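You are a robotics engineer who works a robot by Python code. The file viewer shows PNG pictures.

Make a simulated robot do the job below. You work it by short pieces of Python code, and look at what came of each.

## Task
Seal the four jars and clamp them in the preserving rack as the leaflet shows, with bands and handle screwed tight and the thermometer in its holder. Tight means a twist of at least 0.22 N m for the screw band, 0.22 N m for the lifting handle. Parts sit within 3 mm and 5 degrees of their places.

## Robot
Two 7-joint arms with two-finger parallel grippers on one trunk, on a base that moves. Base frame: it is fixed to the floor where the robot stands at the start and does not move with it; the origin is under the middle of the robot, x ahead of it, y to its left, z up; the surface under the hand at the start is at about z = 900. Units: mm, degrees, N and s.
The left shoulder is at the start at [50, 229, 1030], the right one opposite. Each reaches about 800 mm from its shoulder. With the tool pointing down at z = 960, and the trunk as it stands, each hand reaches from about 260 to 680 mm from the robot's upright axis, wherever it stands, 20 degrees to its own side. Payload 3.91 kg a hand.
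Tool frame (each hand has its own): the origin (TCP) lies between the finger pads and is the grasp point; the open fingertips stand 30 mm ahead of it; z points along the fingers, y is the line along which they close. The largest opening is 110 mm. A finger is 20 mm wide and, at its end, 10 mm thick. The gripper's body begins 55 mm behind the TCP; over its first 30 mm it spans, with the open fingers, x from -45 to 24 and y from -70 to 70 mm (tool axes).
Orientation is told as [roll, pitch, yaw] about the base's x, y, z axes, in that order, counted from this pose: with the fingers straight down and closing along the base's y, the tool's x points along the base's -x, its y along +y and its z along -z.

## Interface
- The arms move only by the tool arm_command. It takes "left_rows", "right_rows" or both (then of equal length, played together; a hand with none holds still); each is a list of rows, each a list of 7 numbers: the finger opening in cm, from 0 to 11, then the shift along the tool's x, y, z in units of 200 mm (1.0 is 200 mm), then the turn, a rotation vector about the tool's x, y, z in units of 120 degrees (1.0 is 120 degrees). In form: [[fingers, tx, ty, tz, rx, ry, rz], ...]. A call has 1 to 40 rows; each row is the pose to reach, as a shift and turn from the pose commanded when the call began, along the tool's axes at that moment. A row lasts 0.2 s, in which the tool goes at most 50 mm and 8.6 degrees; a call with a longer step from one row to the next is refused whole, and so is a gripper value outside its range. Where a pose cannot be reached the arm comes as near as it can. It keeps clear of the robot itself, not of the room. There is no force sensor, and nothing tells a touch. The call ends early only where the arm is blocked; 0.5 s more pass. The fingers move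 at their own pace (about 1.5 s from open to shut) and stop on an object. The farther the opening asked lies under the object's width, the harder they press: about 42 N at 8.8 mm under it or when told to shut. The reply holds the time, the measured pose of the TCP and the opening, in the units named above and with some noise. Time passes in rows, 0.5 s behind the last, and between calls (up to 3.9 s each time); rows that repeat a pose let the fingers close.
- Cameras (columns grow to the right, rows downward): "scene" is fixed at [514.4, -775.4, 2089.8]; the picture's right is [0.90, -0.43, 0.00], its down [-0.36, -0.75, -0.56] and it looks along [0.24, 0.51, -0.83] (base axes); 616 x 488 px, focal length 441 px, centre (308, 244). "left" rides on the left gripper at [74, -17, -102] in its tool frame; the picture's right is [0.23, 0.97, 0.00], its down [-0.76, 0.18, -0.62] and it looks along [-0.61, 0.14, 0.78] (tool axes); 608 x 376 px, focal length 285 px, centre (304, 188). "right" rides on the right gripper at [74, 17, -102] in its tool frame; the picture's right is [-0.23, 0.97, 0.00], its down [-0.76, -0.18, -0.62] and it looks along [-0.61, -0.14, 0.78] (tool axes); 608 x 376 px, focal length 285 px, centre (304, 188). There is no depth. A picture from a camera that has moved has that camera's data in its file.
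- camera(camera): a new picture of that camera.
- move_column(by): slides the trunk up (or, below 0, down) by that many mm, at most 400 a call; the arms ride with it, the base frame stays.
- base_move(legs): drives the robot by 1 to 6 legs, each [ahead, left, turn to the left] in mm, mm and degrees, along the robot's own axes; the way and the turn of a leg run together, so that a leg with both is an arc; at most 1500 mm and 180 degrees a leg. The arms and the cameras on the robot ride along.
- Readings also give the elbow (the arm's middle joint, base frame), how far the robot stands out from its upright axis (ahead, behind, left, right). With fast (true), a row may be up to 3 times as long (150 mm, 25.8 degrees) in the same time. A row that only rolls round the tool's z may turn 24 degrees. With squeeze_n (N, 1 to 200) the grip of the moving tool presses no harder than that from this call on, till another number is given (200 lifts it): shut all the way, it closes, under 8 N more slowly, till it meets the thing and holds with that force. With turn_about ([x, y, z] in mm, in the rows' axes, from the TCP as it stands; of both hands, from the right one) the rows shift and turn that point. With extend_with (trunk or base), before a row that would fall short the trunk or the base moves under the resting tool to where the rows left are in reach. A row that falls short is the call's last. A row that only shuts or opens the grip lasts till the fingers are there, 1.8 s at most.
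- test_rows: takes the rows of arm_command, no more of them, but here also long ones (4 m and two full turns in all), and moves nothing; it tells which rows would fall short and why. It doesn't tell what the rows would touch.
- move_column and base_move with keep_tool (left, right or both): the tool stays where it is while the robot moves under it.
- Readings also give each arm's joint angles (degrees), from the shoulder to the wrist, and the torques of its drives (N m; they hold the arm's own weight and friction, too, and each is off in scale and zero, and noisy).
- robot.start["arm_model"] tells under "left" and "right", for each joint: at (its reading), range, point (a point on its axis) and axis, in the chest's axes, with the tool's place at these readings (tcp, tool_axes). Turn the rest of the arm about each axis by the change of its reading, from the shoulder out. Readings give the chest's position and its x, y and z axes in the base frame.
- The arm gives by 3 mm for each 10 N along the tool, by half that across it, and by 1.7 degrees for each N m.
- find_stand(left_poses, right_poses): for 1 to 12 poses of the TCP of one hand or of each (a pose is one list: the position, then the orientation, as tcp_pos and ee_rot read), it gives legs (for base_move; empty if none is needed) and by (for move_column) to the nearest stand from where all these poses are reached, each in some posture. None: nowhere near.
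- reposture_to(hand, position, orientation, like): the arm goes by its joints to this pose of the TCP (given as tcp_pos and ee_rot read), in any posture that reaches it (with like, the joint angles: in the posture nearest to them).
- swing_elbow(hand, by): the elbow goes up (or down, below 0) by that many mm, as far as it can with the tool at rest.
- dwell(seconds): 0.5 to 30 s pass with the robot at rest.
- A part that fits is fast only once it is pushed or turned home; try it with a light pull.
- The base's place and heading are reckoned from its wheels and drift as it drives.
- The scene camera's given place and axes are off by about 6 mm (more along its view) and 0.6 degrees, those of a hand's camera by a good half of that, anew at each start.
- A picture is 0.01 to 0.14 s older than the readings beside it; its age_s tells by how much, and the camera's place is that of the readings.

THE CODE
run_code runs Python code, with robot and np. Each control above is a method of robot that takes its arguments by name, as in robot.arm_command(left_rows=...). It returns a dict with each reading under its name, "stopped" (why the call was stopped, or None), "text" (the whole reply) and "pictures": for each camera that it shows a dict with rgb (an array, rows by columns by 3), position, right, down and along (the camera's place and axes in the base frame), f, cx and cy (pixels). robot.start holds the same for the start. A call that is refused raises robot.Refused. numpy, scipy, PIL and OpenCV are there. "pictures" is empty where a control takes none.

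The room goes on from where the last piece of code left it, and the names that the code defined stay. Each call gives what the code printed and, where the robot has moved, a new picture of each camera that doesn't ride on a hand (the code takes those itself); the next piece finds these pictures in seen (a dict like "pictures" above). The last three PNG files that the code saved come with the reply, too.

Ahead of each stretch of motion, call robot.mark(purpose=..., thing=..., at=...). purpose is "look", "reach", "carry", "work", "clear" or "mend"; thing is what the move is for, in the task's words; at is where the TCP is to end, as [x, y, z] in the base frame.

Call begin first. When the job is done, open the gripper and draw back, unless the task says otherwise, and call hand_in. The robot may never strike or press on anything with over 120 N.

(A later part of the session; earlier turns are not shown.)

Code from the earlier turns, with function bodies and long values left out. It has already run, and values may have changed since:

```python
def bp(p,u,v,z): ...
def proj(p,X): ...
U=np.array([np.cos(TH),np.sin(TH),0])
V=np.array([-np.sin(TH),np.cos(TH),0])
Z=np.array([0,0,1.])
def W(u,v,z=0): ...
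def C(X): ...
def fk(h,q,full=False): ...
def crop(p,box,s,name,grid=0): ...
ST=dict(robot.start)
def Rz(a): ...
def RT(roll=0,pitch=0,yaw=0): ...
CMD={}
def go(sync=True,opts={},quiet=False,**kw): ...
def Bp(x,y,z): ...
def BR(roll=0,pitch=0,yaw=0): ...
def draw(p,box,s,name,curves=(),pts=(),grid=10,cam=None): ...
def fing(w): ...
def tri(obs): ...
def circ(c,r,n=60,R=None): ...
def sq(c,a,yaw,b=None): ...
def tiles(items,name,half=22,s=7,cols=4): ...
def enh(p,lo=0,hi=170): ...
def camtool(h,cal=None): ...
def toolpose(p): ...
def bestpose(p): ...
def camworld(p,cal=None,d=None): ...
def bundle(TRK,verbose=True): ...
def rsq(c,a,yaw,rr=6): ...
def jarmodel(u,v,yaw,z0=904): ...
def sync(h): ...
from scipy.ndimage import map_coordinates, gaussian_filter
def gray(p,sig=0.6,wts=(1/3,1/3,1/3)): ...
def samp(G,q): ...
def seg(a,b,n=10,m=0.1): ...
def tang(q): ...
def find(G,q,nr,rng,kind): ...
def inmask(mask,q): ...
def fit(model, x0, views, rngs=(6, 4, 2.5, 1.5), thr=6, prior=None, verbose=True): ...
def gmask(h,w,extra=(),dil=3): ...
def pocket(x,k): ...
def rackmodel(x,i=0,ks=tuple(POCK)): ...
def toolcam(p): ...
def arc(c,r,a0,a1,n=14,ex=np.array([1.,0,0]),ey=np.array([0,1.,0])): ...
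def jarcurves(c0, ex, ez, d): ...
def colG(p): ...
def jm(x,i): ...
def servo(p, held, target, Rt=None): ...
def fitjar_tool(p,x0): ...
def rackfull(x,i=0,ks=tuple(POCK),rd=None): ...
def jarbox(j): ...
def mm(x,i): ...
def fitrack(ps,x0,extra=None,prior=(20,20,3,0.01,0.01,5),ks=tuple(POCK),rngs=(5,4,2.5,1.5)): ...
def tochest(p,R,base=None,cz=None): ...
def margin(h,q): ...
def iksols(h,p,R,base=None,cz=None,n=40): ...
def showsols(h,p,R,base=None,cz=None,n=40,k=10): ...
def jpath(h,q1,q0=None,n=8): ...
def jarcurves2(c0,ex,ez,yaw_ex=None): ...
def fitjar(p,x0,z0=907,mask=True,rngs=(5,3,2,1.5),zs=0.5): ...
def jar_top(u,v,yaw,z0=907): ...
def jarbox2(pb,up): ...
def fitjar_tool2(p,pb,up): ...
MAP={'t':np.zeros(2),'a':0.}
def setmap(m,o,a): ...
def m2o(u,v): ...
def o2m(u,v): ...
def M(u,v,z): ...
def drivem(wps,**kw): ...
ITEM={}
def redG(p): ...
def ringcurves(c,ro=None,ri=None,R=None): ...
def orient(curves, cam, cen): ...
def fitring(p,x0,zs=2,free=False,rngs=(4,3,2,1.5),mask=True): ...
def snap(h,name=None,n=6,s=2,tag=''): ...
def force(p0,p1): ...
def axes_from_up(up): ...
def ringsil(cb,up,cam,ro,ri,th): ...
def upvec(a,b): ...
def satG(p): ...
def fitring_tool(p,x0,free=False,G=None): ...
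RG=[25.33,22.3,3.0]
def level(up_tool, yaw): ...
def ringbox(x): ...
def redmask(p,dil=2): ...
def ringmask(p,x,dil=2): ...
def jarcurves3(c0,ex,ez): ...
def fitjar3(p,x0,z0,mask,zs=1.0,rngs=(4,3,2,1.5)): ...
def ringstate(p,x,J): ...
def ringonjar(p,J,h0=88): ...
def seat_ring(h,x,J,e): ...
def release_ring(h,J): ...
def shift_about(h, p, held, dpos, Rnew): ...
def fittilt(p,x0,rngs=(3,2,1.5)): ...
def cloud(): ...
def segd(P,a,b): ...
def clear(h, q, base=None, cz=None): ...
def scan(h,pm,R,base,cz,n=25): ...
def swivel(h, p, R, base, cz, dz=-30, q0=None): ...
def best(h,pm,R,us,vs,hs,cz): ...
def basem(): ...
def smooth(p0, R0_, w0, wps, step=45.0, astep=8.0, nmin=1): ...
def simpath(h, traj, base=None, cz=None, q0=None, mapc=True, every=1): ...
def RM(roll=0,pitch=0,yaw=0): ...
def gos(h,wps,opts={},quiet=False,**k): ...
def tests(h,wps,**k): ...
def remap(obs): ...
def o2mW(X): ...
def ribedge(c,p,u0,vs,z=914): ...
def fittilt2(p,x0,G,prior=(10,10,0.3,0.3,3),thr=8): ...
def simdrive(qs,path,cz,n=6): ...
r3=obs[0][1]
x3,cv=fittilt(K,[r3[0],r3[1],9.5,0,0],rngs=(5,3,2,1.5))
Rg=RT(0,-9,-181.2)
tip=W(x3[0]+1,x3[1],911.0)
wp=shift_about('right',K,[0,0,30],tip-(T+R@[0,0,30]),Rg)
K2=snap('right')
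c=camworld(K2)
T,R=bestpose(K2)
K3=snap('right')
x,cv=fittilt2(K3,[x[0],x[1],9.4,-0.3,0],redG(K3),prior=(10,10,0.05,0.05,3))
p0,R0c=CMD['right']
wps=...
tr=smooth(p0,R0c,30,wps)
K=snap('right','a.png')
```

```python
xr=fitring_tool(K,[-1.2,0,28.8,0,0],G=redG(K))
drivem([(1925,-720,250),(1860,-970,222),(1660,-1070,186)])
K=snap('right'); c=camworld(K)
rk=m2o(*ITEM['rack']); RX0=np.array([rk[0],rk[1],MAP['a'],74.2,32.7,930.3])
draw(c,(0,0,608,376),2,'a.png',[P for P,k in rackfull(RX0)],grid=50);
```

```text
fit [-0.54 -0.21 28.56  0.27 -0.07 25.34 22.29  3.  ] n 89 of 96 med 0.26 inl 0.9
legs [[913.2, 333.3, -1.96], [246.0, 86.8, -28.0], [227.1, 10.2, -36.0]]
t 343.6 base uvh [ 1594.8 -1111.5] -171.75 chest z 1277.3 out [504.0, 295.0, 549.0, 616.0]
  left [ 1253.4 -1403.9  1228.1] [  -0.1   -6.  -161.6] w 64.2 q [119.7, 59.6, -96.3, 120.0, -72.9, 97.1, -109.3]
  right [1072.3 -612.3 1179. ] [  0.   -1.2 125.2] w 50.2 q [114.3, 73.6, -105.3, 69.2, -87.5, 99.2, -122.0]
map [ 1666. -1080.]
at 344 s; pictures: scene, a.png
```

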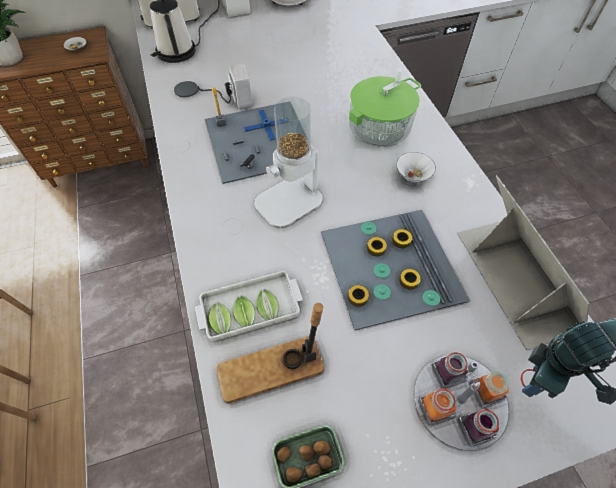

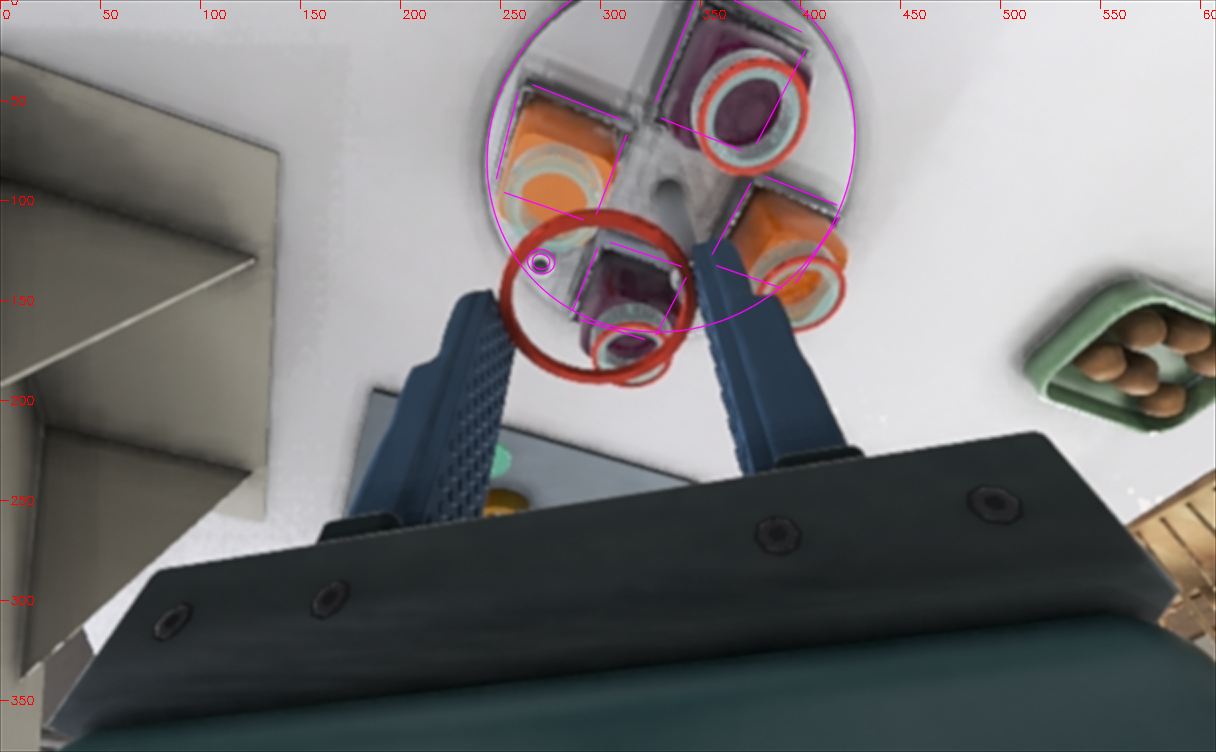

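```python
RX=fitrack([K],RX0,ringbox(xr)); setmap(ITEM['rack'],RX[:2],RX[2]); print(basem())
sync('right')
J=np.r_[C(pocket(RX,'+u'))[:2],907.]
robot.mark(purpose='carry',thing='sealing ring',at=(W(*J)+Z*116).round().tolist())
xr=np.array([-1.0,0,28.9,0.0,0.1]+RG)
Rp=level(upvec(xr[3],xr[4]),128)
wps=[dict(p=W(*J)+Z*150-Rp@xr[:3]-V*6,R=Rp),dict(p=W(*J)+Z*105-Rp@xr[:3],step=40)]
tests('right',wps)
gos('right',wps)
K=snap('right')
xr,J,cv,e=ringstate(K,xr,J)
draw(camworld(K),(220,70,380,220),6,'a.png',cv);
```

```text
fit [1004.2  -565.88    0.45   74.2    32.7   928.83] n 119 of 359 med 0.3 inl 0.82
(np.float64(1676.9016309838876), np.float64(-1074.7567721919124), np.float64(187.79723839657527))
4 rows: every row is in reach
right n 4 t 344.9 at [1080.7 -565.4 1039.4] err [ 1.7  0.6 -1.5] [-0.24 -0.18 -0.05] w 50.2 q [95.7, 74.8, -108.3, 61.4, -82.2, 79.7, -134.1] cz 1277.3
fit [-0.51 -0.18 28.37  0.31  0.06 25.33 22.3   3.  ] n 67 of 96 med 0.14 inl 0.96
fit [1080.76 -564.65  907.05] n 53 of 98 med 0.2 inl 0.89
ring bottom over jar bottom centre [ -1.25  -1.31 104.29] tilt 0.6
at 345 s; pictures: scene, a.png
```

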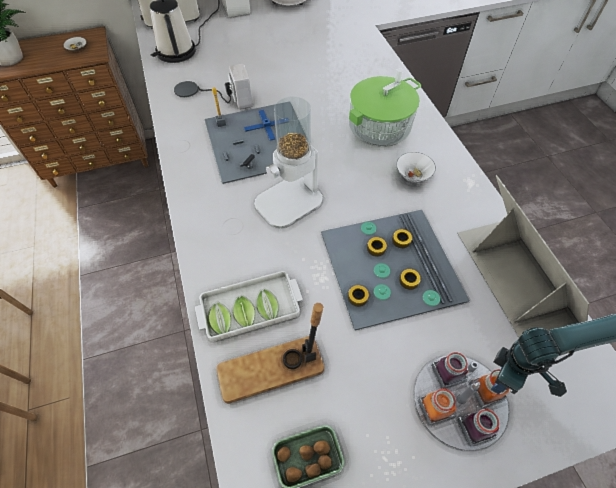

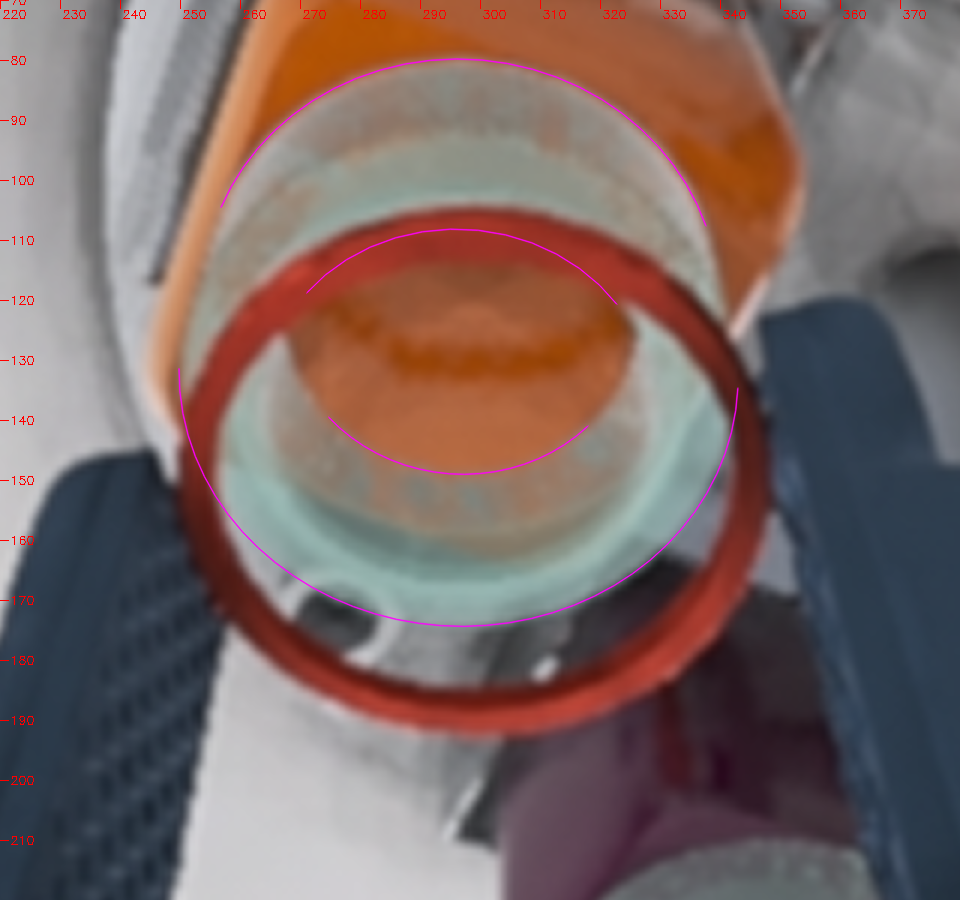

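```python
p0,R0c=CMD['right']
go(sync=False,right=[dict(p=p0-e+Z*93.5,n=2)])
K=snap('right'); xr,J,cv,e=ringstate(K,xr,J)
draw(camworld(K),(220,70,380,220),6,'a.png',cv);
```

```text
right n 2 t 345.8 at [1080.3 -565.  1029.2] err [-0.  -0.3 -0.9] [-0.24 -0.18 -0.15] w 50.2 q [94.3, 74.7, -108.5, 60.9, -81.7, 78.2, -134.5] cz 1277.3
fit [-0.71 -0.2  28.93  0.03  0.44 25.33 22.3   3.  ] n 81 of 96 med 0.17 inl 0.91
fit [1079.96 -564.6   906.48] n 37 of 98 med 0.15 inl 0.86
ring bottom over jar bottom centre [ 0.34  0.45 94.01] tilt 0.5
at 346 s; pictures: scene, a.png
```

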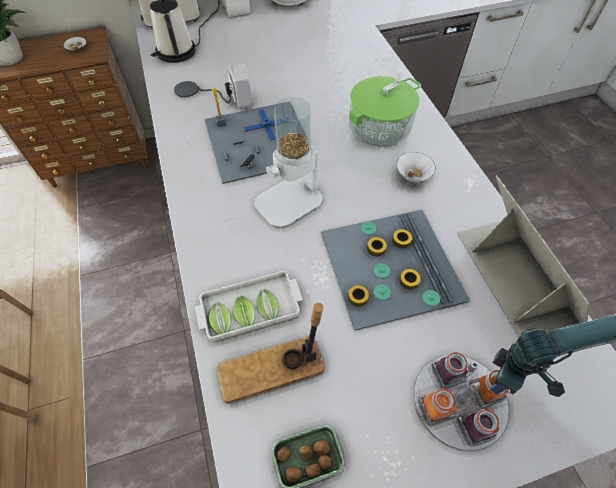

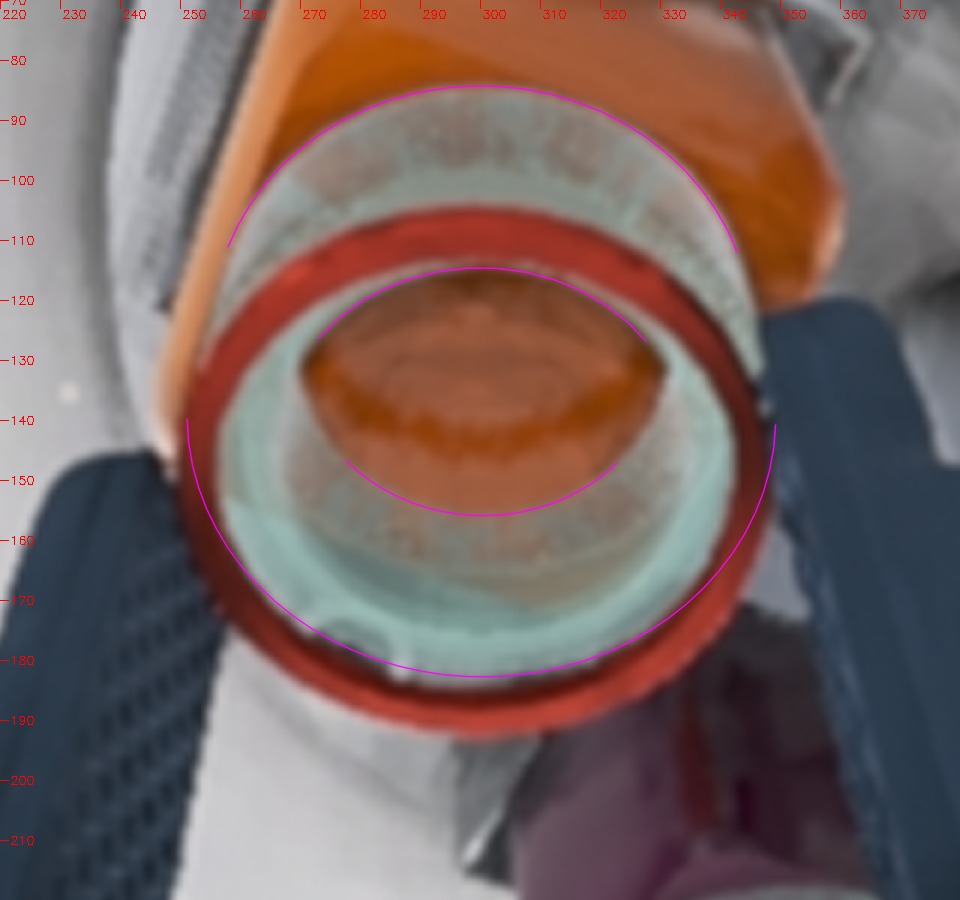

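```python
p0,R0c=CMD['right']
go(sync=False,right=[dict(p=p0+W(-0.25,-0.5,-1.2),n=1),dict(p=p0+W(-0.25,-0.5,-5.6),n=2)])
K2=snap('right'); xr,J,cv,e=ringstate(K2,xr,J); print(force(K,K2))
draw(camworld(K2),(235,85,365,205),6,'a.png');
```

```text
right n 3 t 346.7 at [1080.6 -564.7 1025.1] err [0.6 0.5 0.6] [-0.22 -0.04 -0.15] w 50.2 q [93.7, 74.5, -108.5, 60.7, -81.4, 77.5, -134.6] cz 1277.3
fit [-0.8  -0.23 28.84  3.39  0.01 25.33 22.3   3.  ] n 85 of 96 med 0.12 inl 0.98
fit [1079.85 -565.35  907.45] n 46 of 98 med 0.24 inl 0.83
ring bottom over jar bottom centre [-0.06  1.21 89.6 ] tilt 3.6
[0.1 0.7 3.9]
at 347 s; pictures: scene, a.png
```

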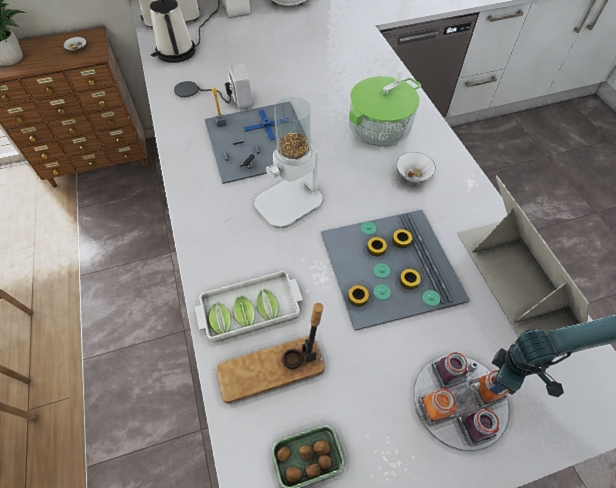

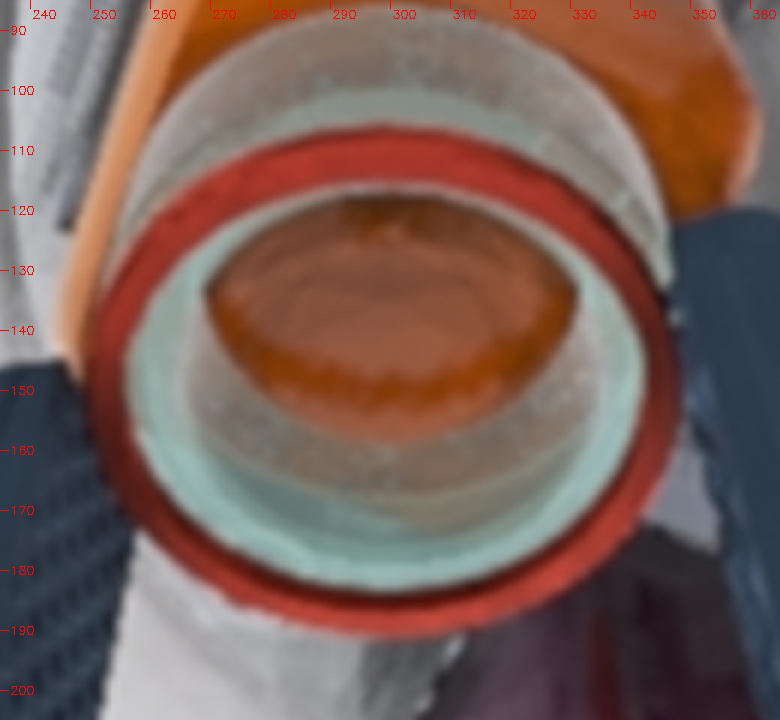

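```python
p0,R0c=CMD['right']
go(sync=False,right=[dict(p=p0+W(0.62,-0.79,0)*2.2,n=2)])
K3=snap('right'); xr,J,cv,e=ringstate(K3,xr,J); print(force(K,K3))
draw(camworld(K3),(235,85,365,205),6,'a.png');
```

```text
right n 2 t 347.3 at [1079.8 -564.7 1026.1] err [-1.6  2.2  1.6] [-0.12  0.16 -0.15] w 50.2 q [93.8, 75.0, -108.5, 61.6, -81.7, 77.3, -134.1] cz 1277.3
fit [-0.89 -0.19 28.58  2.79 -0.68 25.33 22.3   3.  ] n 86 of 96 med 0.12 inl 0.98
fit [1079.3  -565.3   906.59] n 49 of 98 med 0.16 inl 0.9
ring bottom over jar bottom centre [ 0.33  0.43 90.74] tilt 2.9
[-2.6  1.1  2.6]
at 347 s; pictures: scene, a.png
```

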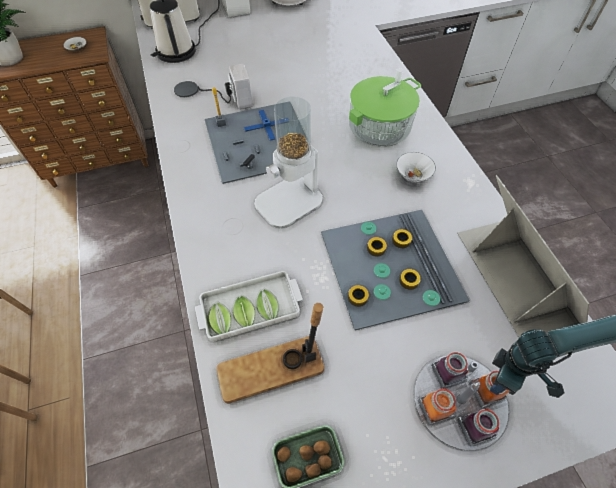

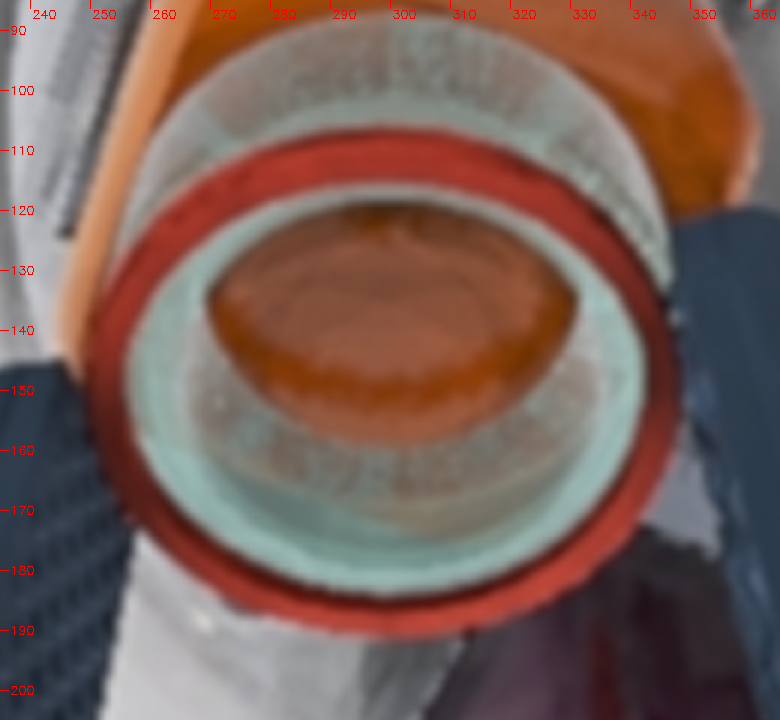

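```python
p0,R0c=CMD['right']
go(sync=False,right=[dict(p=p0+W(0.55,-0.84,0)*1.9+Z*0.3,n=2)])
K3=snap('right'); xr,J,cv,e=ringstate(K3,xr,J); print(force(K,K3))
draw(camworld(K3),(235,85,365,205),6,'a.png');
```

```text
right n 2 t 348.0 at [1081.8 -566.7 1025.8] err [-0.7  1.9  1. ] [-0.12  0.16 -0.15] w 50.2 q [93.9, 75.3, -108.4, 62.3, -82.0, 77.3, -133.6] cz 1277.3
fit [-1.11 -0.14 28.42  1.09 -0.72 25.33 22.3   3.  ] n 80 of 96 med 0.23 inl 0.92
fit [1079.71 -565.48  905.15] n 59 of 98 med 0.26 inl 0.8
ring bottom over jar bottom centre [ 1.17 -0.8  92.4 ] tilt 1.5
[-2.7  3.5  1.3]
at 348 s; pictures: scene, a.png
```

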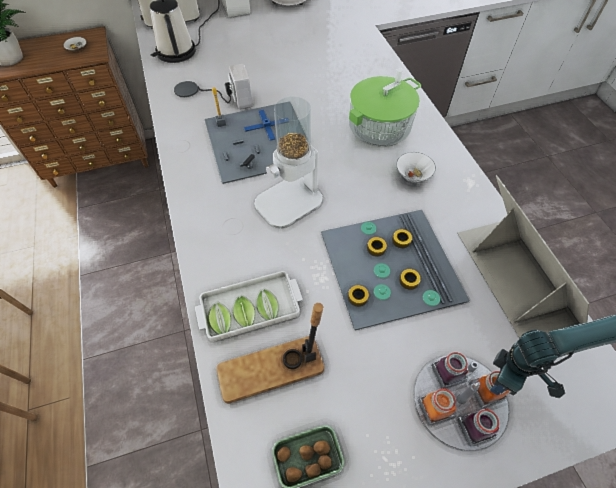

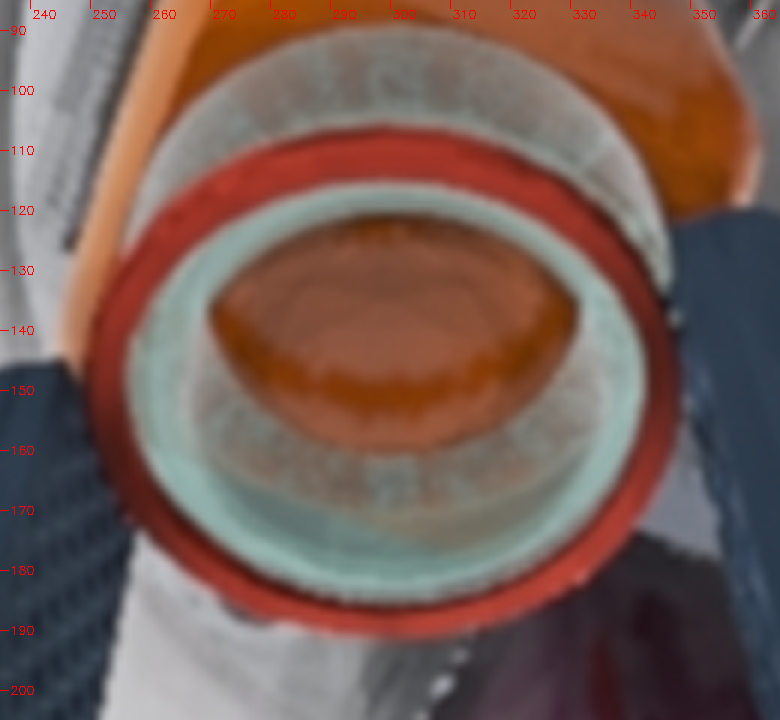

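```python
p0,R0c=CMD['right']
go(sync=False,right=[dict(p=p0+W(-0.79,-0.62,0)*0.9-Z*1.4,n=2)])
K3=snap('right'); xr,J,cv,e=ringstate(K3,xr,np.r_[J[:2],906.8]); print(force(K,K3))
draw(camworld(K3),(235,85,365,205),6,'a.png');
```

```text
right n 2 t 348.8 at [1080.9 -567.4 1026.7] err [-0.9  1.7  3.3] [-0.04  0.22 -0.25] w 50.2 q [93.9, 75.2, -108.4, 62.5, -82.1, 77.2, -133.3] cz 1277.4
fit [-1.13 -0.16 28.38  0.34 -0.66 25.33 22.3   3.  ] n 79 of 96 med 0.25 inl 0.96
fit [1078.63 -565.22  904.15] n 53 of 98 med 0.21 inl 0.91
ring bottom over jar bottom centre [ 1.37 -1.57 94.12] tilt 1.0
[-3.4  3.   4.5]
at 349 s; pictures: scene, a.png
```

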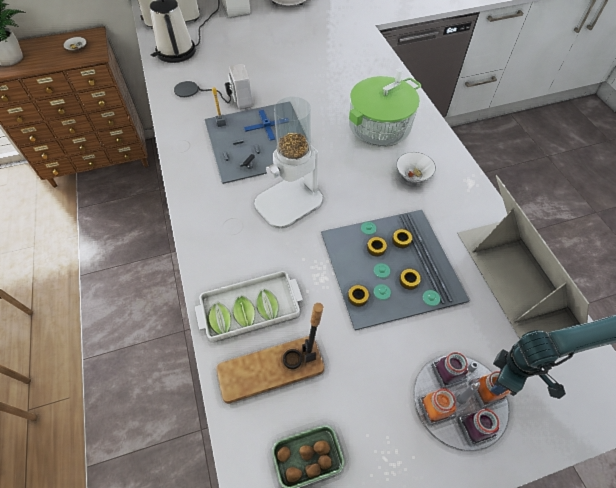

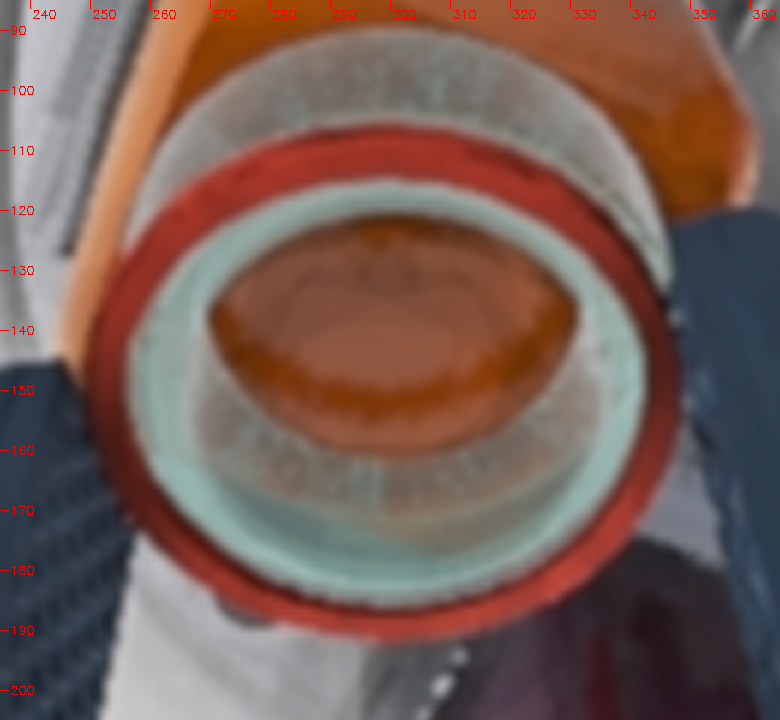

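```python
robot.mark(purpose='clear',thing='sealing ring',at=(W(*J)+Z*145).round().tolist())
p0,R0c=CMD['right']
go(sync=False,right=[dict(p=p0+Z*2.8+W(-0.6,1.2,0),w=64,n=3),dict(p=p0+Z*29,n=1)])
J=np.array([1079.7,-565.2,906.5])
K=snap('right'); cv=ringonjar(K,J); q=proj(camworld(K),W(J[0],J[1],J[2]+85)).astype(int)
draw(camworld(K),(q[0]-65,q[1]-65,q[0]+65,q[1]+60),7,'a.png',cv); crop(K,(q[0]-65,q[1]-65,q[0]+65,q[1]+60),7,'b.png');
```

```text
right n 4 t 350.3 at [1083.2 -568.  1054. ] err [1.4 1.1 1.6] [-0.16 -0.12 -0.25] w 64.1 q [97.0, 76.1, -106.7, 63.5, -83.8, 82.0, -132.7] cz 1277.3
fit [1079.99 -563.73  989.8    -0.01    0.1 ] n 62 of 72 med 0.15 inl 0.97
fit [1079.76 -564.33  906.45] n 57 of 98 med 0.18 inl 1.0
ring rel jar [ 0.23  0.6  83.35] tilt [-0.8  6. ]
at 350 s; pictures: scene, a.png, b.png
```

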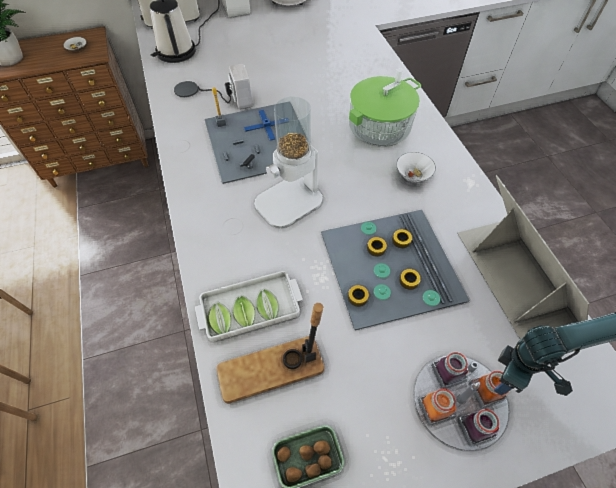

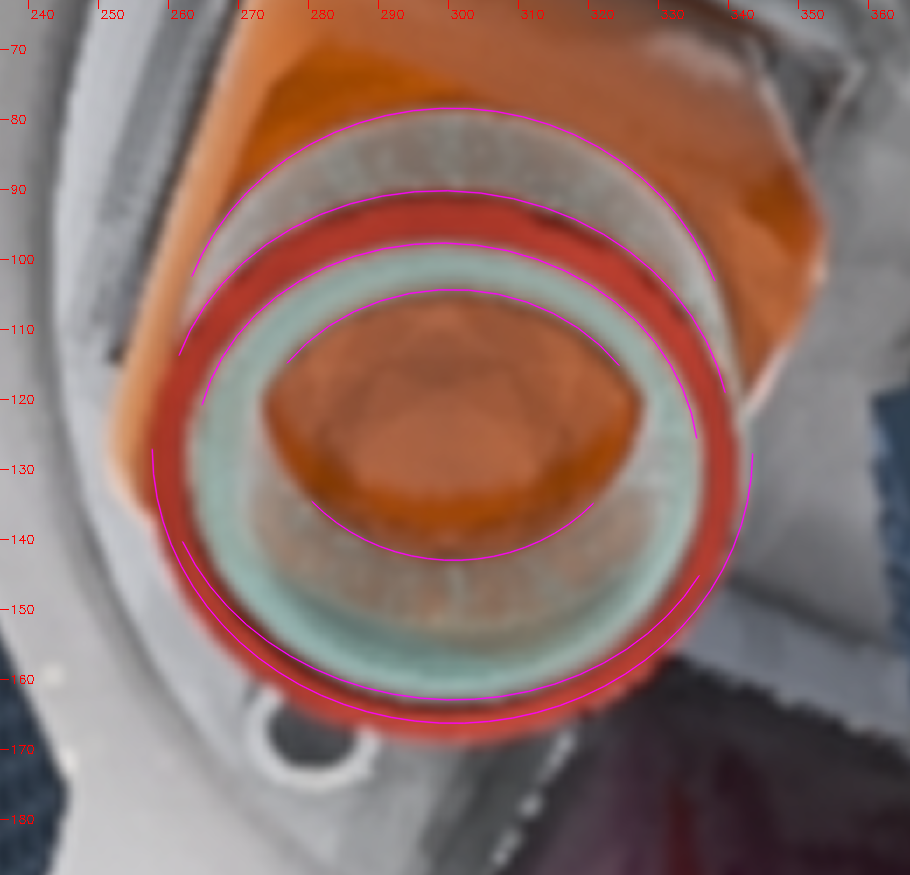

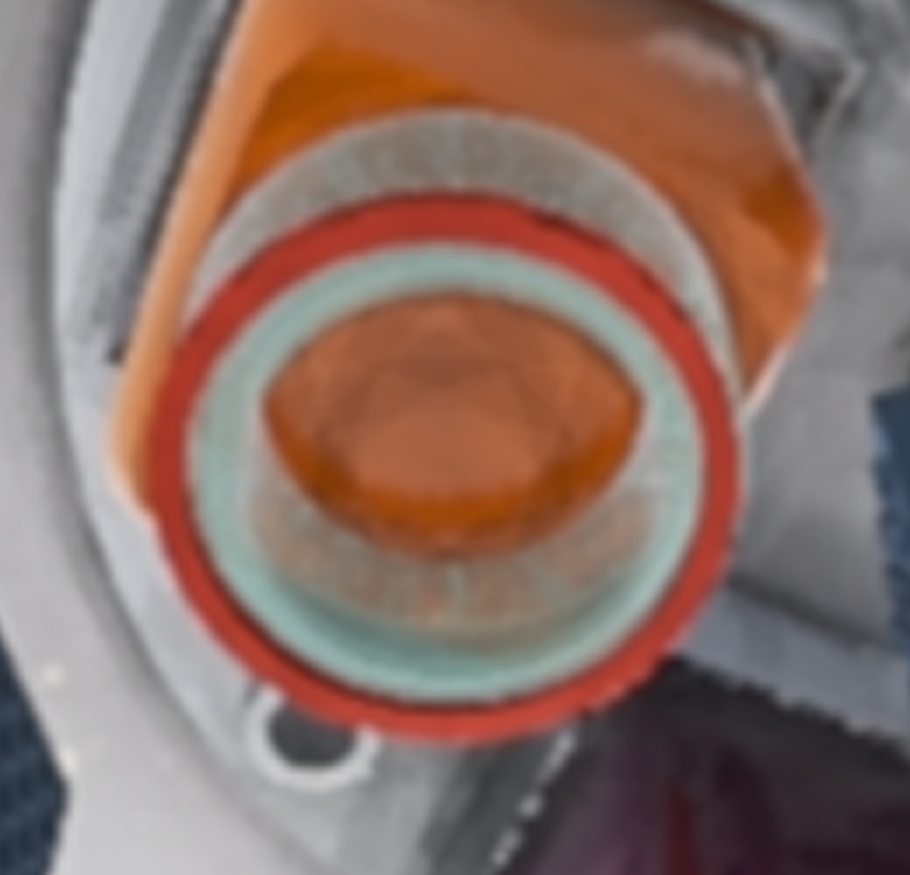

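```python
c=camworld(K)
def m(x,i):
    up=Z+U*x[3]+V*x[4]; up/=np.linalg.norm(up); return ringsil(W(*x[:3]),up,c,*RG)[:3]
for G in (gray(K,0.5,(-0.3,0.65,0.65)),redG(K)):
    x=fit(m,[1079.8,-563.6,994.7,0,0],[(c,G,gmask('right',K['w'],[],1))],rngs=(1.5,1.5,1.2),thr=10,prior=[3,3,3,.1,.1]); print(np.degrees(x[3:]))
draw(c,(q[0]-65,q[1]-65,q[0]+65,q[1]+60),7,'a.png',[P for P,k in m(x,0)]);
```

```text
fit [1080.68 -564.56  995.64   -0.01    0.  ] n 71 of 72 med 0.12 inl 1.0
[-0.33864224  0.0603038 ]
fit [1080.39 -564.25  995.42    0.02   -0.01] n 71 of 72 med 0.16 inl 1.0
[ 1.2201709  -0.42264546]
at 350 s; pictures: a.png
```

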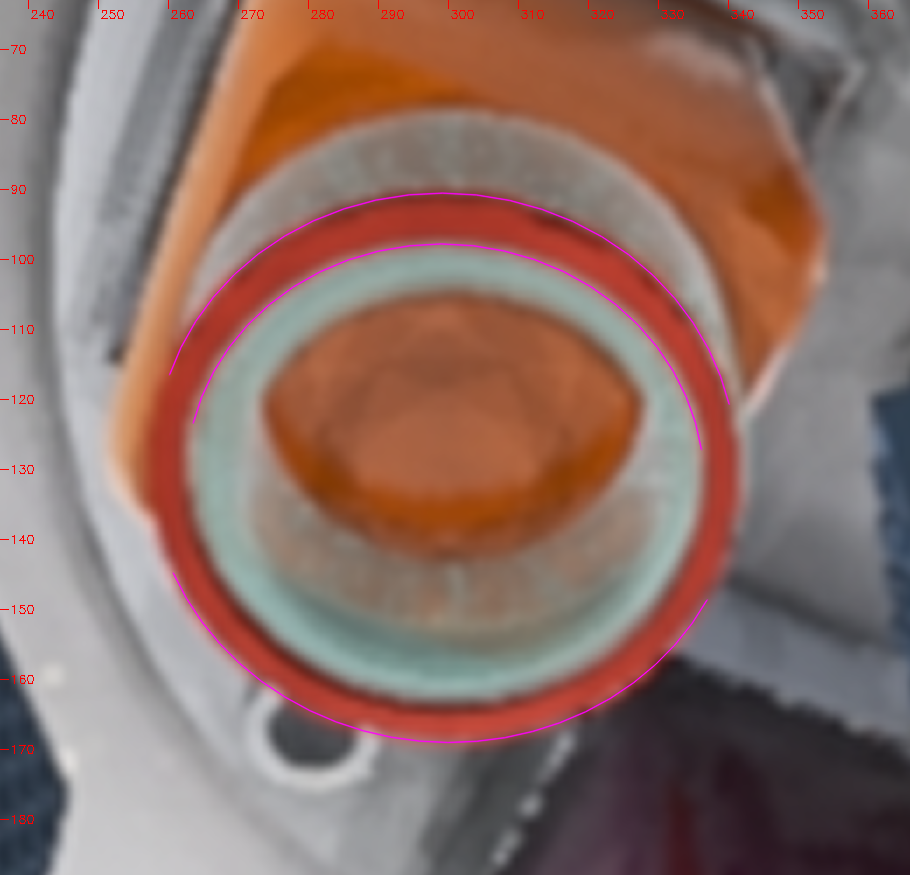

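```python
sc=robot.camera(camera='scene')['pictures']['scene']
for px in [(376,25),(440,13),(520,2)]: print(px,C(bp(sc,*px,901)).round())
for px in [(455,124),(560,100),(615,88)]: print(px,C(bp(sc,*px,0)).round())
def leanR(dirdeg,lean,dyaw=0):
    # fingers lean forward along dirdeg (map); closing line across it
    return RT(0,-lean,dirdeg+dyaw)
def search(h,item,ztcp,leans,us,vs,hs,czs,top=6,dmax=592):
    out=[]
    for cz in czs:
     for u in us:
      for v in vs:
        for hd in hs:
          b=(u,v,hd); sh=np.array([u,v])+Rz(hd)[:2,:2]@[50,229 if h=='left' else -229]
          d=np.asarray(item)-sh; dr=np.degrees(np.arctan2(d[1],d[0]))
          for ln in leans:
            R=leanR(dr,ln); p=W(*item,ztcp-30)-R@[0,0,30]; wr=C(p-R@[0,0,190]); dd=np.linalg.norm(np.r_[sh,cz]-wr)
            if dd>dmax: continue
            q,e=swivel(h,p,R,b,cz)
            if e<0.5: out.append((ln,clear(h,q,b,cz).min(),b,cz,q.round(),round(dd),round(dr))); break
    out.sort(key=lambda t:(t[0]*3-min(t[1],70))); print(h,item)
    for o in out[:top]: print('  ',o)
search('right',ITEM['band1'],942,[0,5,10],[1890],[60,120,180,240],[245,255,265],[1278])
search('left',ITEM['lid1'],944,[0,5,10,15,20],[1890],[100,160,220,280,340],[90,100,110,120],[1278,1200])
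```

```text
(376, 25) [1582. 1221.  901.]
(440, 13) [1935. 1225.  901.]
(520, 2) [2384. 1195.  901.]
(455, 124) [2349. 1321.    0.]
(560, 100) [3216. 1320.    0.]
(615, 88) [3700. 1314.    0.]
right [1154.97663995  -10.76724311]
   (0, np.float64(116.0), (1890, 60, 245), 1278, array([  67.,   80.,  -91.,   63.,  -82.,   67., -147.]), 541, -166)
   (0, np.float64(113.0), (1890, 60, 255), 1278, array([ 119.,   99., -142.,   68.,  -85.,   67., -144.]), 528, -171)
   (0, np.float64(103.0), (1890, 60, 265), 1278, array([ 101.,  113., -123.,   69.,  -86.,   67., -143.]), 525, -175)
   (0, np.float64(121.0), (1890, 120, 245), 1278, array([  78.,   70., -105.,   56.,  -78.,   66., -151.]), 558, -160)
   (0, np.float64(121.0), (1890, 120, 255), 1278, array([  37.,   86.,  -64.,   63.,  -80.,   65., -147.]), 541, -164)
   (0, np.float64(115.0), (1890, 120, 265), 1278, array([ 106.,  105., -129.,   66.,  -84.,   67., -145.]), 533, -169)
left [1063.07967528   65.16448293]
   (10, np.float64(77.0), (1890, 220, 110), 1278, array([  91.,   95., -140.,   39.,  -52.,   52., -163.]), 588, -168)
   (15, np.float64(100.0), (1890, 280, 110), 1278, array([  91.,  101., -139.,   41.,  -56.,   46., -160.]), 585, -163)
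   (15, np.float64(73.0), (1890, 280, 120), 1278, array([  31.,   88.,  -73.,   42.,  -63.,   48., -158.]), 584, -167)
   (15, np.float64(71.0), (1890, 280, 100), 1200, array([ 100.,  122., -105.,   43.,  -95.,   68., -156.]), 581, -159)
   (15, np.float64(95.0), (1890, 340, 110), 1200, array([ 104.,  111., -110.,   38.,  -93.,   67., -159.]), 590, -158)
   (10, np.float64(53.0), (1890, 280, 110), 1200, array([ 108.,  107., -113.,   39.,  -92.,   73., -159.]), 588, -163)
at 350 s; pictures: none, as the robot has not moved
```

```python
for b in [(1888,260,125),(1888,300,125),(1888,300,130),(1888,340,130),(1888,300,135),(1888,340,135),(1888,380,135)]:
    sh=np.array(b[:2])+Rz(b[2])[:2,:2]@[50,229]; d=ITEM['lid1']-sh; dr=np.degrees(np.arctan2(d[1],d[0]))
    for ln in (14,17,20):
        R=leanR(dr,ln); p=W(*ITEM['lid1'],916)-R@[0,0,30]; wr=C(p-R@[0,0,190]); dd=np.linalg.norm(np.r_[sh,1278]-wr)
        if dd>592: continue
        q,e=swivel('left',p,R,b,1278,dz=-25,q0=[80,70,-110,45,-80,55,-150]); print(b,ln,round(dr),round(dd),q.round(),round(e,1),clear('left',q,b,1278)); break
for b in [(1890,120,245),(1890,150,248),(1895,170,250),(1890,170,245)]:
    R=RT(0,0,195); p=W(*ITEM['band1'],942); q,e=swivel('right',p,R,b,1278,dz=-20); print(b,q.round(),round(e,1),clear('right',q,b,1278),(Rz(-b[2])[:2,:2]@(ITEM['band1']-b[:2])).round())
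print(fk('right',ST['right_joint angles'])[0])
```

```text
(1888, 260, 125) 14 -170 584 [  74.   81. -112.   42.  -68.   51. -157.] 0.0 [ 52.  56. 176. 144. 216.]
(1888, 300, 125) 14 -167 591 [  76.   81. -121.   37.  -58.   50. -162.] 0.0 [ 81.  83. 175. 141. 212.]
(1888, 300, 130) 17 -168 586 [  80.   77. -121.   41.  -66.   47. -158.] 0.0 [ 66.  67. 180. 146. 220.]
(1888, 340, 130) 20 -165 585 [  77.   80. -119.   41.  -67.   44. -156.] 0.0 [ 85.  82. 181. 147. 221.]
(1888, 300, 135) 20 -170 583 [  83.   71. -123.   43.  -69.   44. -155.] 0.0 [ 58.  56. 185. 151. 228.]
(1888, 340, 135) 20 -167 590 [  83.   71. -129.   38.  -60.   43. -160.] 0.0 [ 86.  82. 183. 148. 223.]
(1890, 120, 245) [  85.   69. -116.   56.  -73.   64. -147.] 0.0 [167. 120. 173. 190. 156.] [ 429. -611.]
(1890, 150, 248) [  85.   70. -116.   54.  -72.   64. -146.] 0.0 [170. 122. 173. 190. 156.] [ 424. -621.]
(1895, 170, 250) [  85.   68. -119.   50.  -68.   64. -148.] 0.0 [166. 119. 173. 190. 156.] [ 423. -634.]
(1890, 170, 245) [  87.   59. -123.   47.  -65.   64. -148.] 0.0 [165. 118. 173. 190. 156.] [ 474. -590.]
[ 427.75343762 -612.06073204 -224.57695081]
at 350 s; pictures: none, as the robot has not moved
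```

```python
robot.mark(purpose='reach',thing='screw band',at=M(*ITEM['band1'],942).round().tolist())
gos('right',[dict(p=Bp(425,-606,1180),R=BR(0,0,-62),w=80)])
path=[basem(),(1860,-970,222),(1925,-720,245),(1897,115,245)]
simdrive({'right':ST['right_joint angles']},path[2:],ST['chest position'][2],4)
drivem(path[1:])
K=snap('right'); c=camworld(K)
draw(c,(0,0,608,376),2,'a.png',pts=[M(*ITEM[k],z) for k,z in [('lid1',911),('lid2',911),('lid3',911),('lid4',911),('band1',931),('band2',931),('band3',931),('band4',931),('mA',907),('mD',907)]],grid=50);
```

```text
right n 3 t 351.5 at [1087.1 -572.8 1181.6] err [0.1 0.  1.6] [-0.18  0.24  0.1 ] w 80.1 q [113.5, 75.6, -102.9, 63.6, -89.1, 101.2, -130.6] cz 1277.3
[1918. -511.  245.] [('right', [1189.0, -638.0, 1181.0], [77.0, 88.0, 227.0, 198.0, 233.0])]
[1911. -302.  245.] [('right', [1182.0, -429.0, 1181.0], [76.0, 88.0, 177.0, 186.0, 148.0])]
[1904.  -94.  245.] [('right', [1175.0, -221.0, 1181.0], [79.0, 92.0, 183.0, 191.0, 152.0])]
[1897.  115.  245.] [('right', [1168.0, -12.0, 1181.0], [211.0, 191.0, 190.0, 198.0, 158.0])]
legs [[-213.5, -18.1, 34.2], [-241.2, -97.1, 23.0], [-744.9, -378.3, 0.0]]
t 359.4 base uvh [1790.4   83.2] -113.85 chest z 1277.6 out [484.0, 295.0, 548.0, 655.0]
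  left [1852.8 -361.  1228.4] [  -0.2   -6.  -103.8] w 64.2 q [119.7, 59.6, -96.3, 119.9, -72.9, 97.1, -109.3]
  right [1061.9  -58.1 1181.9] [   0.2    0.  -175.8] w 80.1 q [113.4, 75.5, -102.9, 63.6, -89.1, 101.3, -130.6]
map [1882.  118.]
at 359 s; pictures: scene, a.png
```

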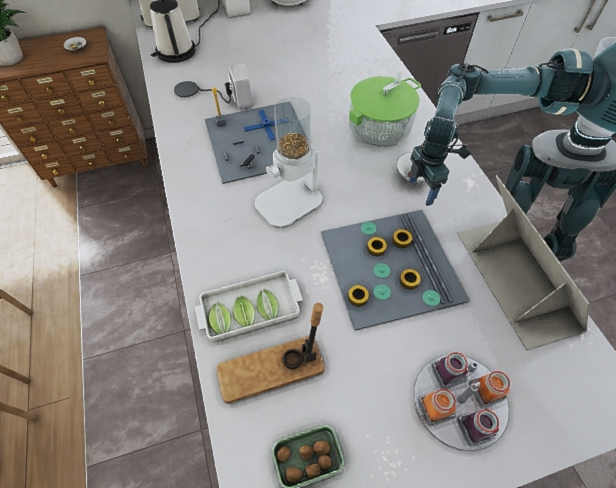

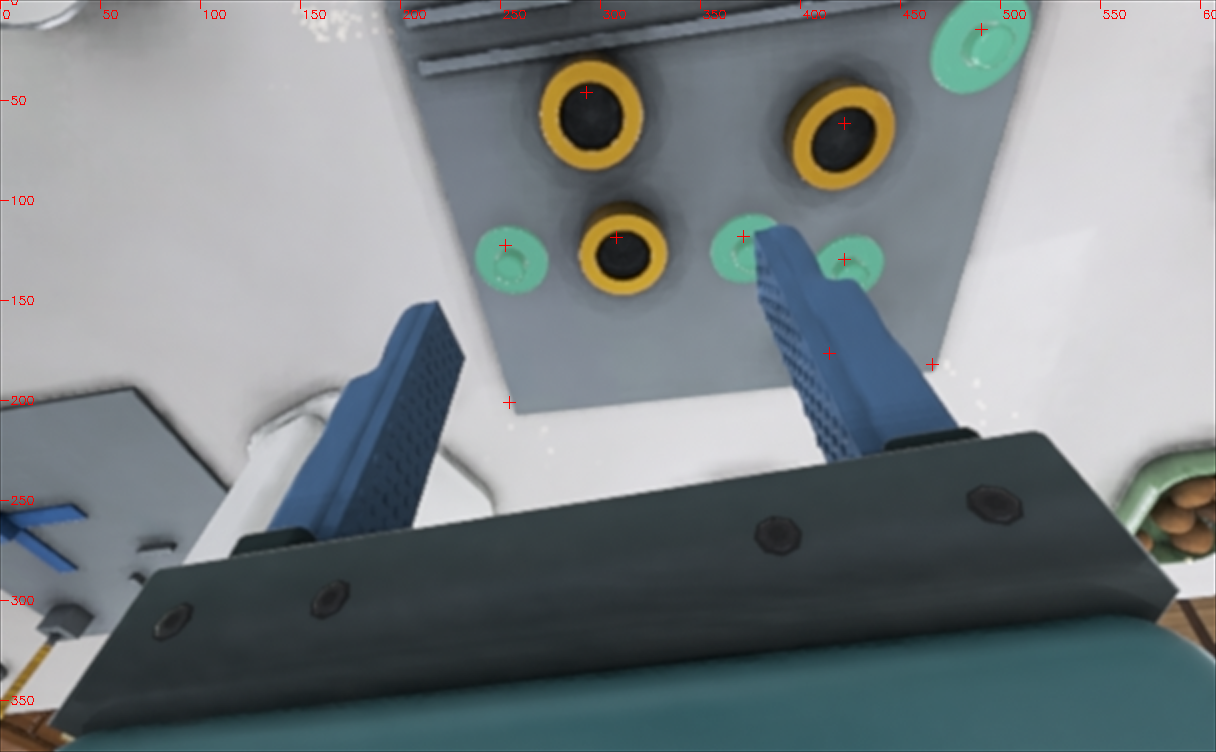

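```python
KB0=K
obs=[]
for k,px,z in [('band1',(295.5,57.5),931),('band3',(421.5,68.5),931),('band2',(311.5,127),931),('lid1',(255.5,130),911),('mA',(258,207),907)]:
    X=C(bp(c,*px,z)); obs.append((ITEM[k],X))
remap(obs); print(basem())
b1=obs[0][1]; sync('right')
Rg=RT(0,0,184)
wps=[dict(p=W(b1[0],b1[1],978),R=Rg)]
simpath('right',smooth(*CMD['right'],80,wps+[dict(p=W(b1[0],b1[1],942))]))
gos('right',wps)
KB1=snap('right','a.png'); c=camworld(KB1)
```

```text
MAP {'t': array([-101.91896609,  -68.02672219]), 'a': np.float64(1.3544461904349656)} res [[0.7, 0.5], [-1.2, -0.5], [0.8, 1.3], [-1.3, -0.3], [1.0, -1.1]]
(np.float64(1895.3990630967248), np.float64(106.45595477570556), np.float64(244.79555380956504))
0 [1058.  -57. 1142.] [ 109.   77. -105.   65.  -88.   95. -130.] 0.0 [204. 174. 177. 189. 136.]
1 [1056.  -55. 1102.] [ 105.   77. -106.   65.  -86.   89. -131.] 0.0 [202. 160. 169. 185. 121.]
2 [1054.  -53. 1062.] [ 100.   77. -108.   64.  -84.   83. -131.] 0.0 [198. 147. 166. 187. 115.]
3 [1053.  -52. 1022.] [  95.   76. -110.   63.  -82.   77. -132.] 0.0 [190. 135. 168. 196. 120.]
4 [1052.  -52.  982.] [  89.   74. -112.   60.  -79.   70. -134.] 0.0 [178. 125. 168. 210. 134.]
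5 [1052.  -52.  942.] [  83.   71. -113.   56.  -75.   65. -136.] 0.0 [161. 115. 171. 197. 153.]
right n 5 t 360.9 at [1051.5  -52.9  977.1] err [-0.7 -0.9 -0.9] [-0.1  -0.01  0.25] w 80.1 q [85.7, 73.6, -107.7, 59.2, -79.4, 70.7, -134.2] cz 1277.6
at 361 s; pictures: scene, a.png
```

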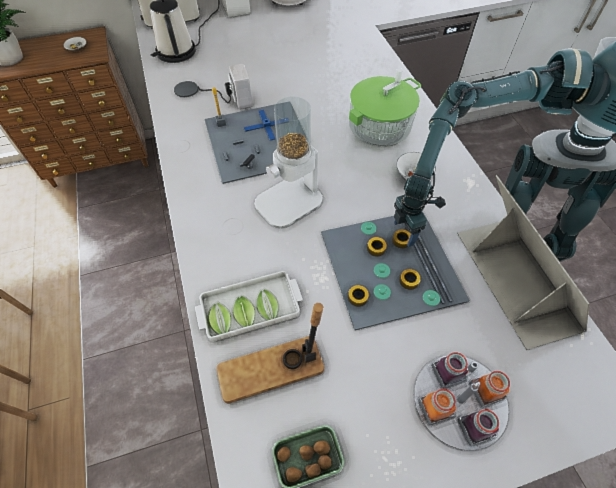

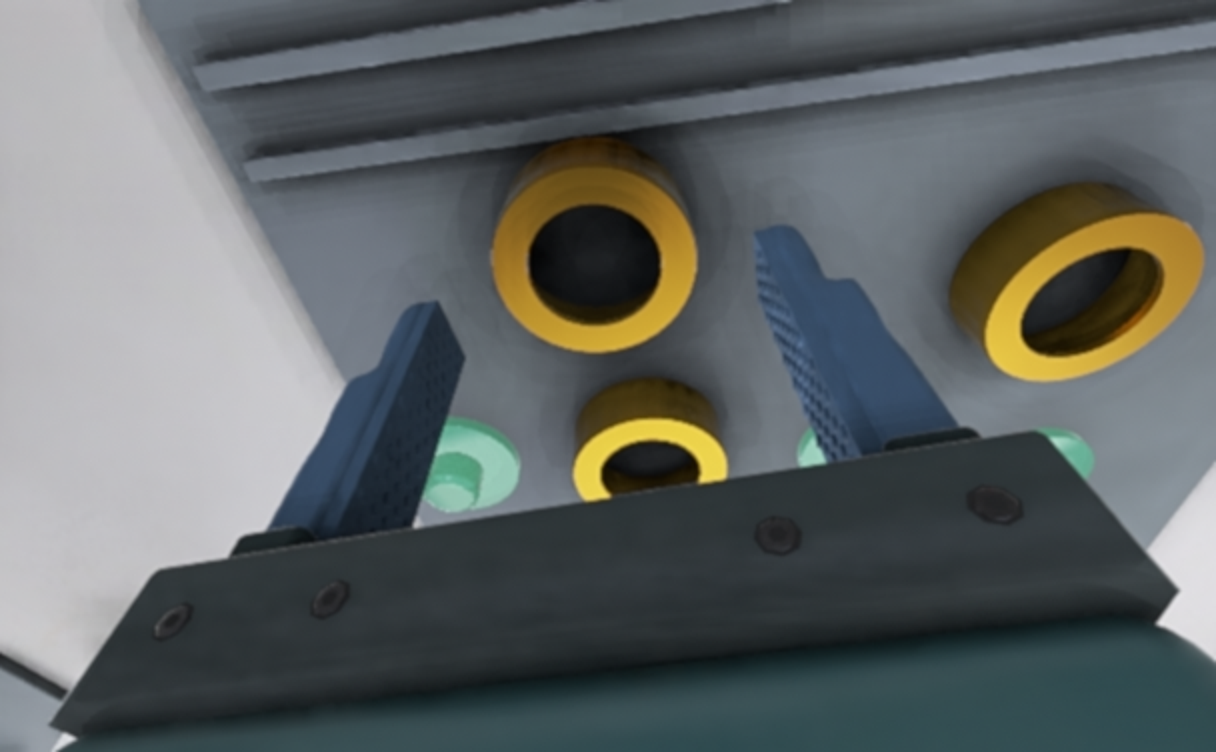

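```python
def yelG(p,s=0.5):
    a=p['rgb'].astype(float); return gaussian_filter(0.5*(a[...,0]+a[...,1])-a[...,2],s)
def bandcurves(cb,up,cam,ro,ri,hh,bottom=True):
    ex=cam['position']-cb; ex=ex-up*(ex@up); ex/=np.linalg.norm(ex); ey=np.cross(up,ex)
    A=lambda r,h,a0,a1,n=24:(arc(cb+up*h,r,a0,a1,n,ex,ey),'edge')
    return [A(ro,hh,-180,180,60),A(ri,hh,-100,100,30)]+([A(ro,0,-50,50,20)] if bottom else [])
cs=[camworld(KB0),camworld(KB1)]
def m(x,i):
    out=[]
    for j in range(3): out+=bandcurves(W(x[2*j]+x[9]*i,x[2*j+1]+x[10]*i,907),Z,cs[i],x[6],x[7],x[8],bottom=(i==1 and j>0))
    return out
x0=[*obs[0][1][:2],*obs[1][1][:2],*obs[2][1][:2],30,19.5,24,0,0]
vs=[(cs[i],gray(P_,0.5,(0.75,0.5,-0.6)),gmask('right',80,[],2)) for i,P_ in enumerate((KB0,KB1))]
xb=fit(m,x0,vs,rngs=(5,4,3,2,1.5),thr=6,prior=[10]*6+[3,3,4,1.5,1.5])
draw(cs[1],(220,50,608,270),3,'a.png',[P for P,k in m(xb,1)]);draw(cs[0],(220,10,480,160),4,'b.png',[P for P,k in m(xb,0)]);
```

```text
fit [1050.11  -51.58 1013.73 -198.9   959.34  -57.85   29.57   19.15   22.33   -0.26    0.21] n 546 of 580 med 0.18 inl 0.99
at 361 s; pictures: a.png, b.png
```

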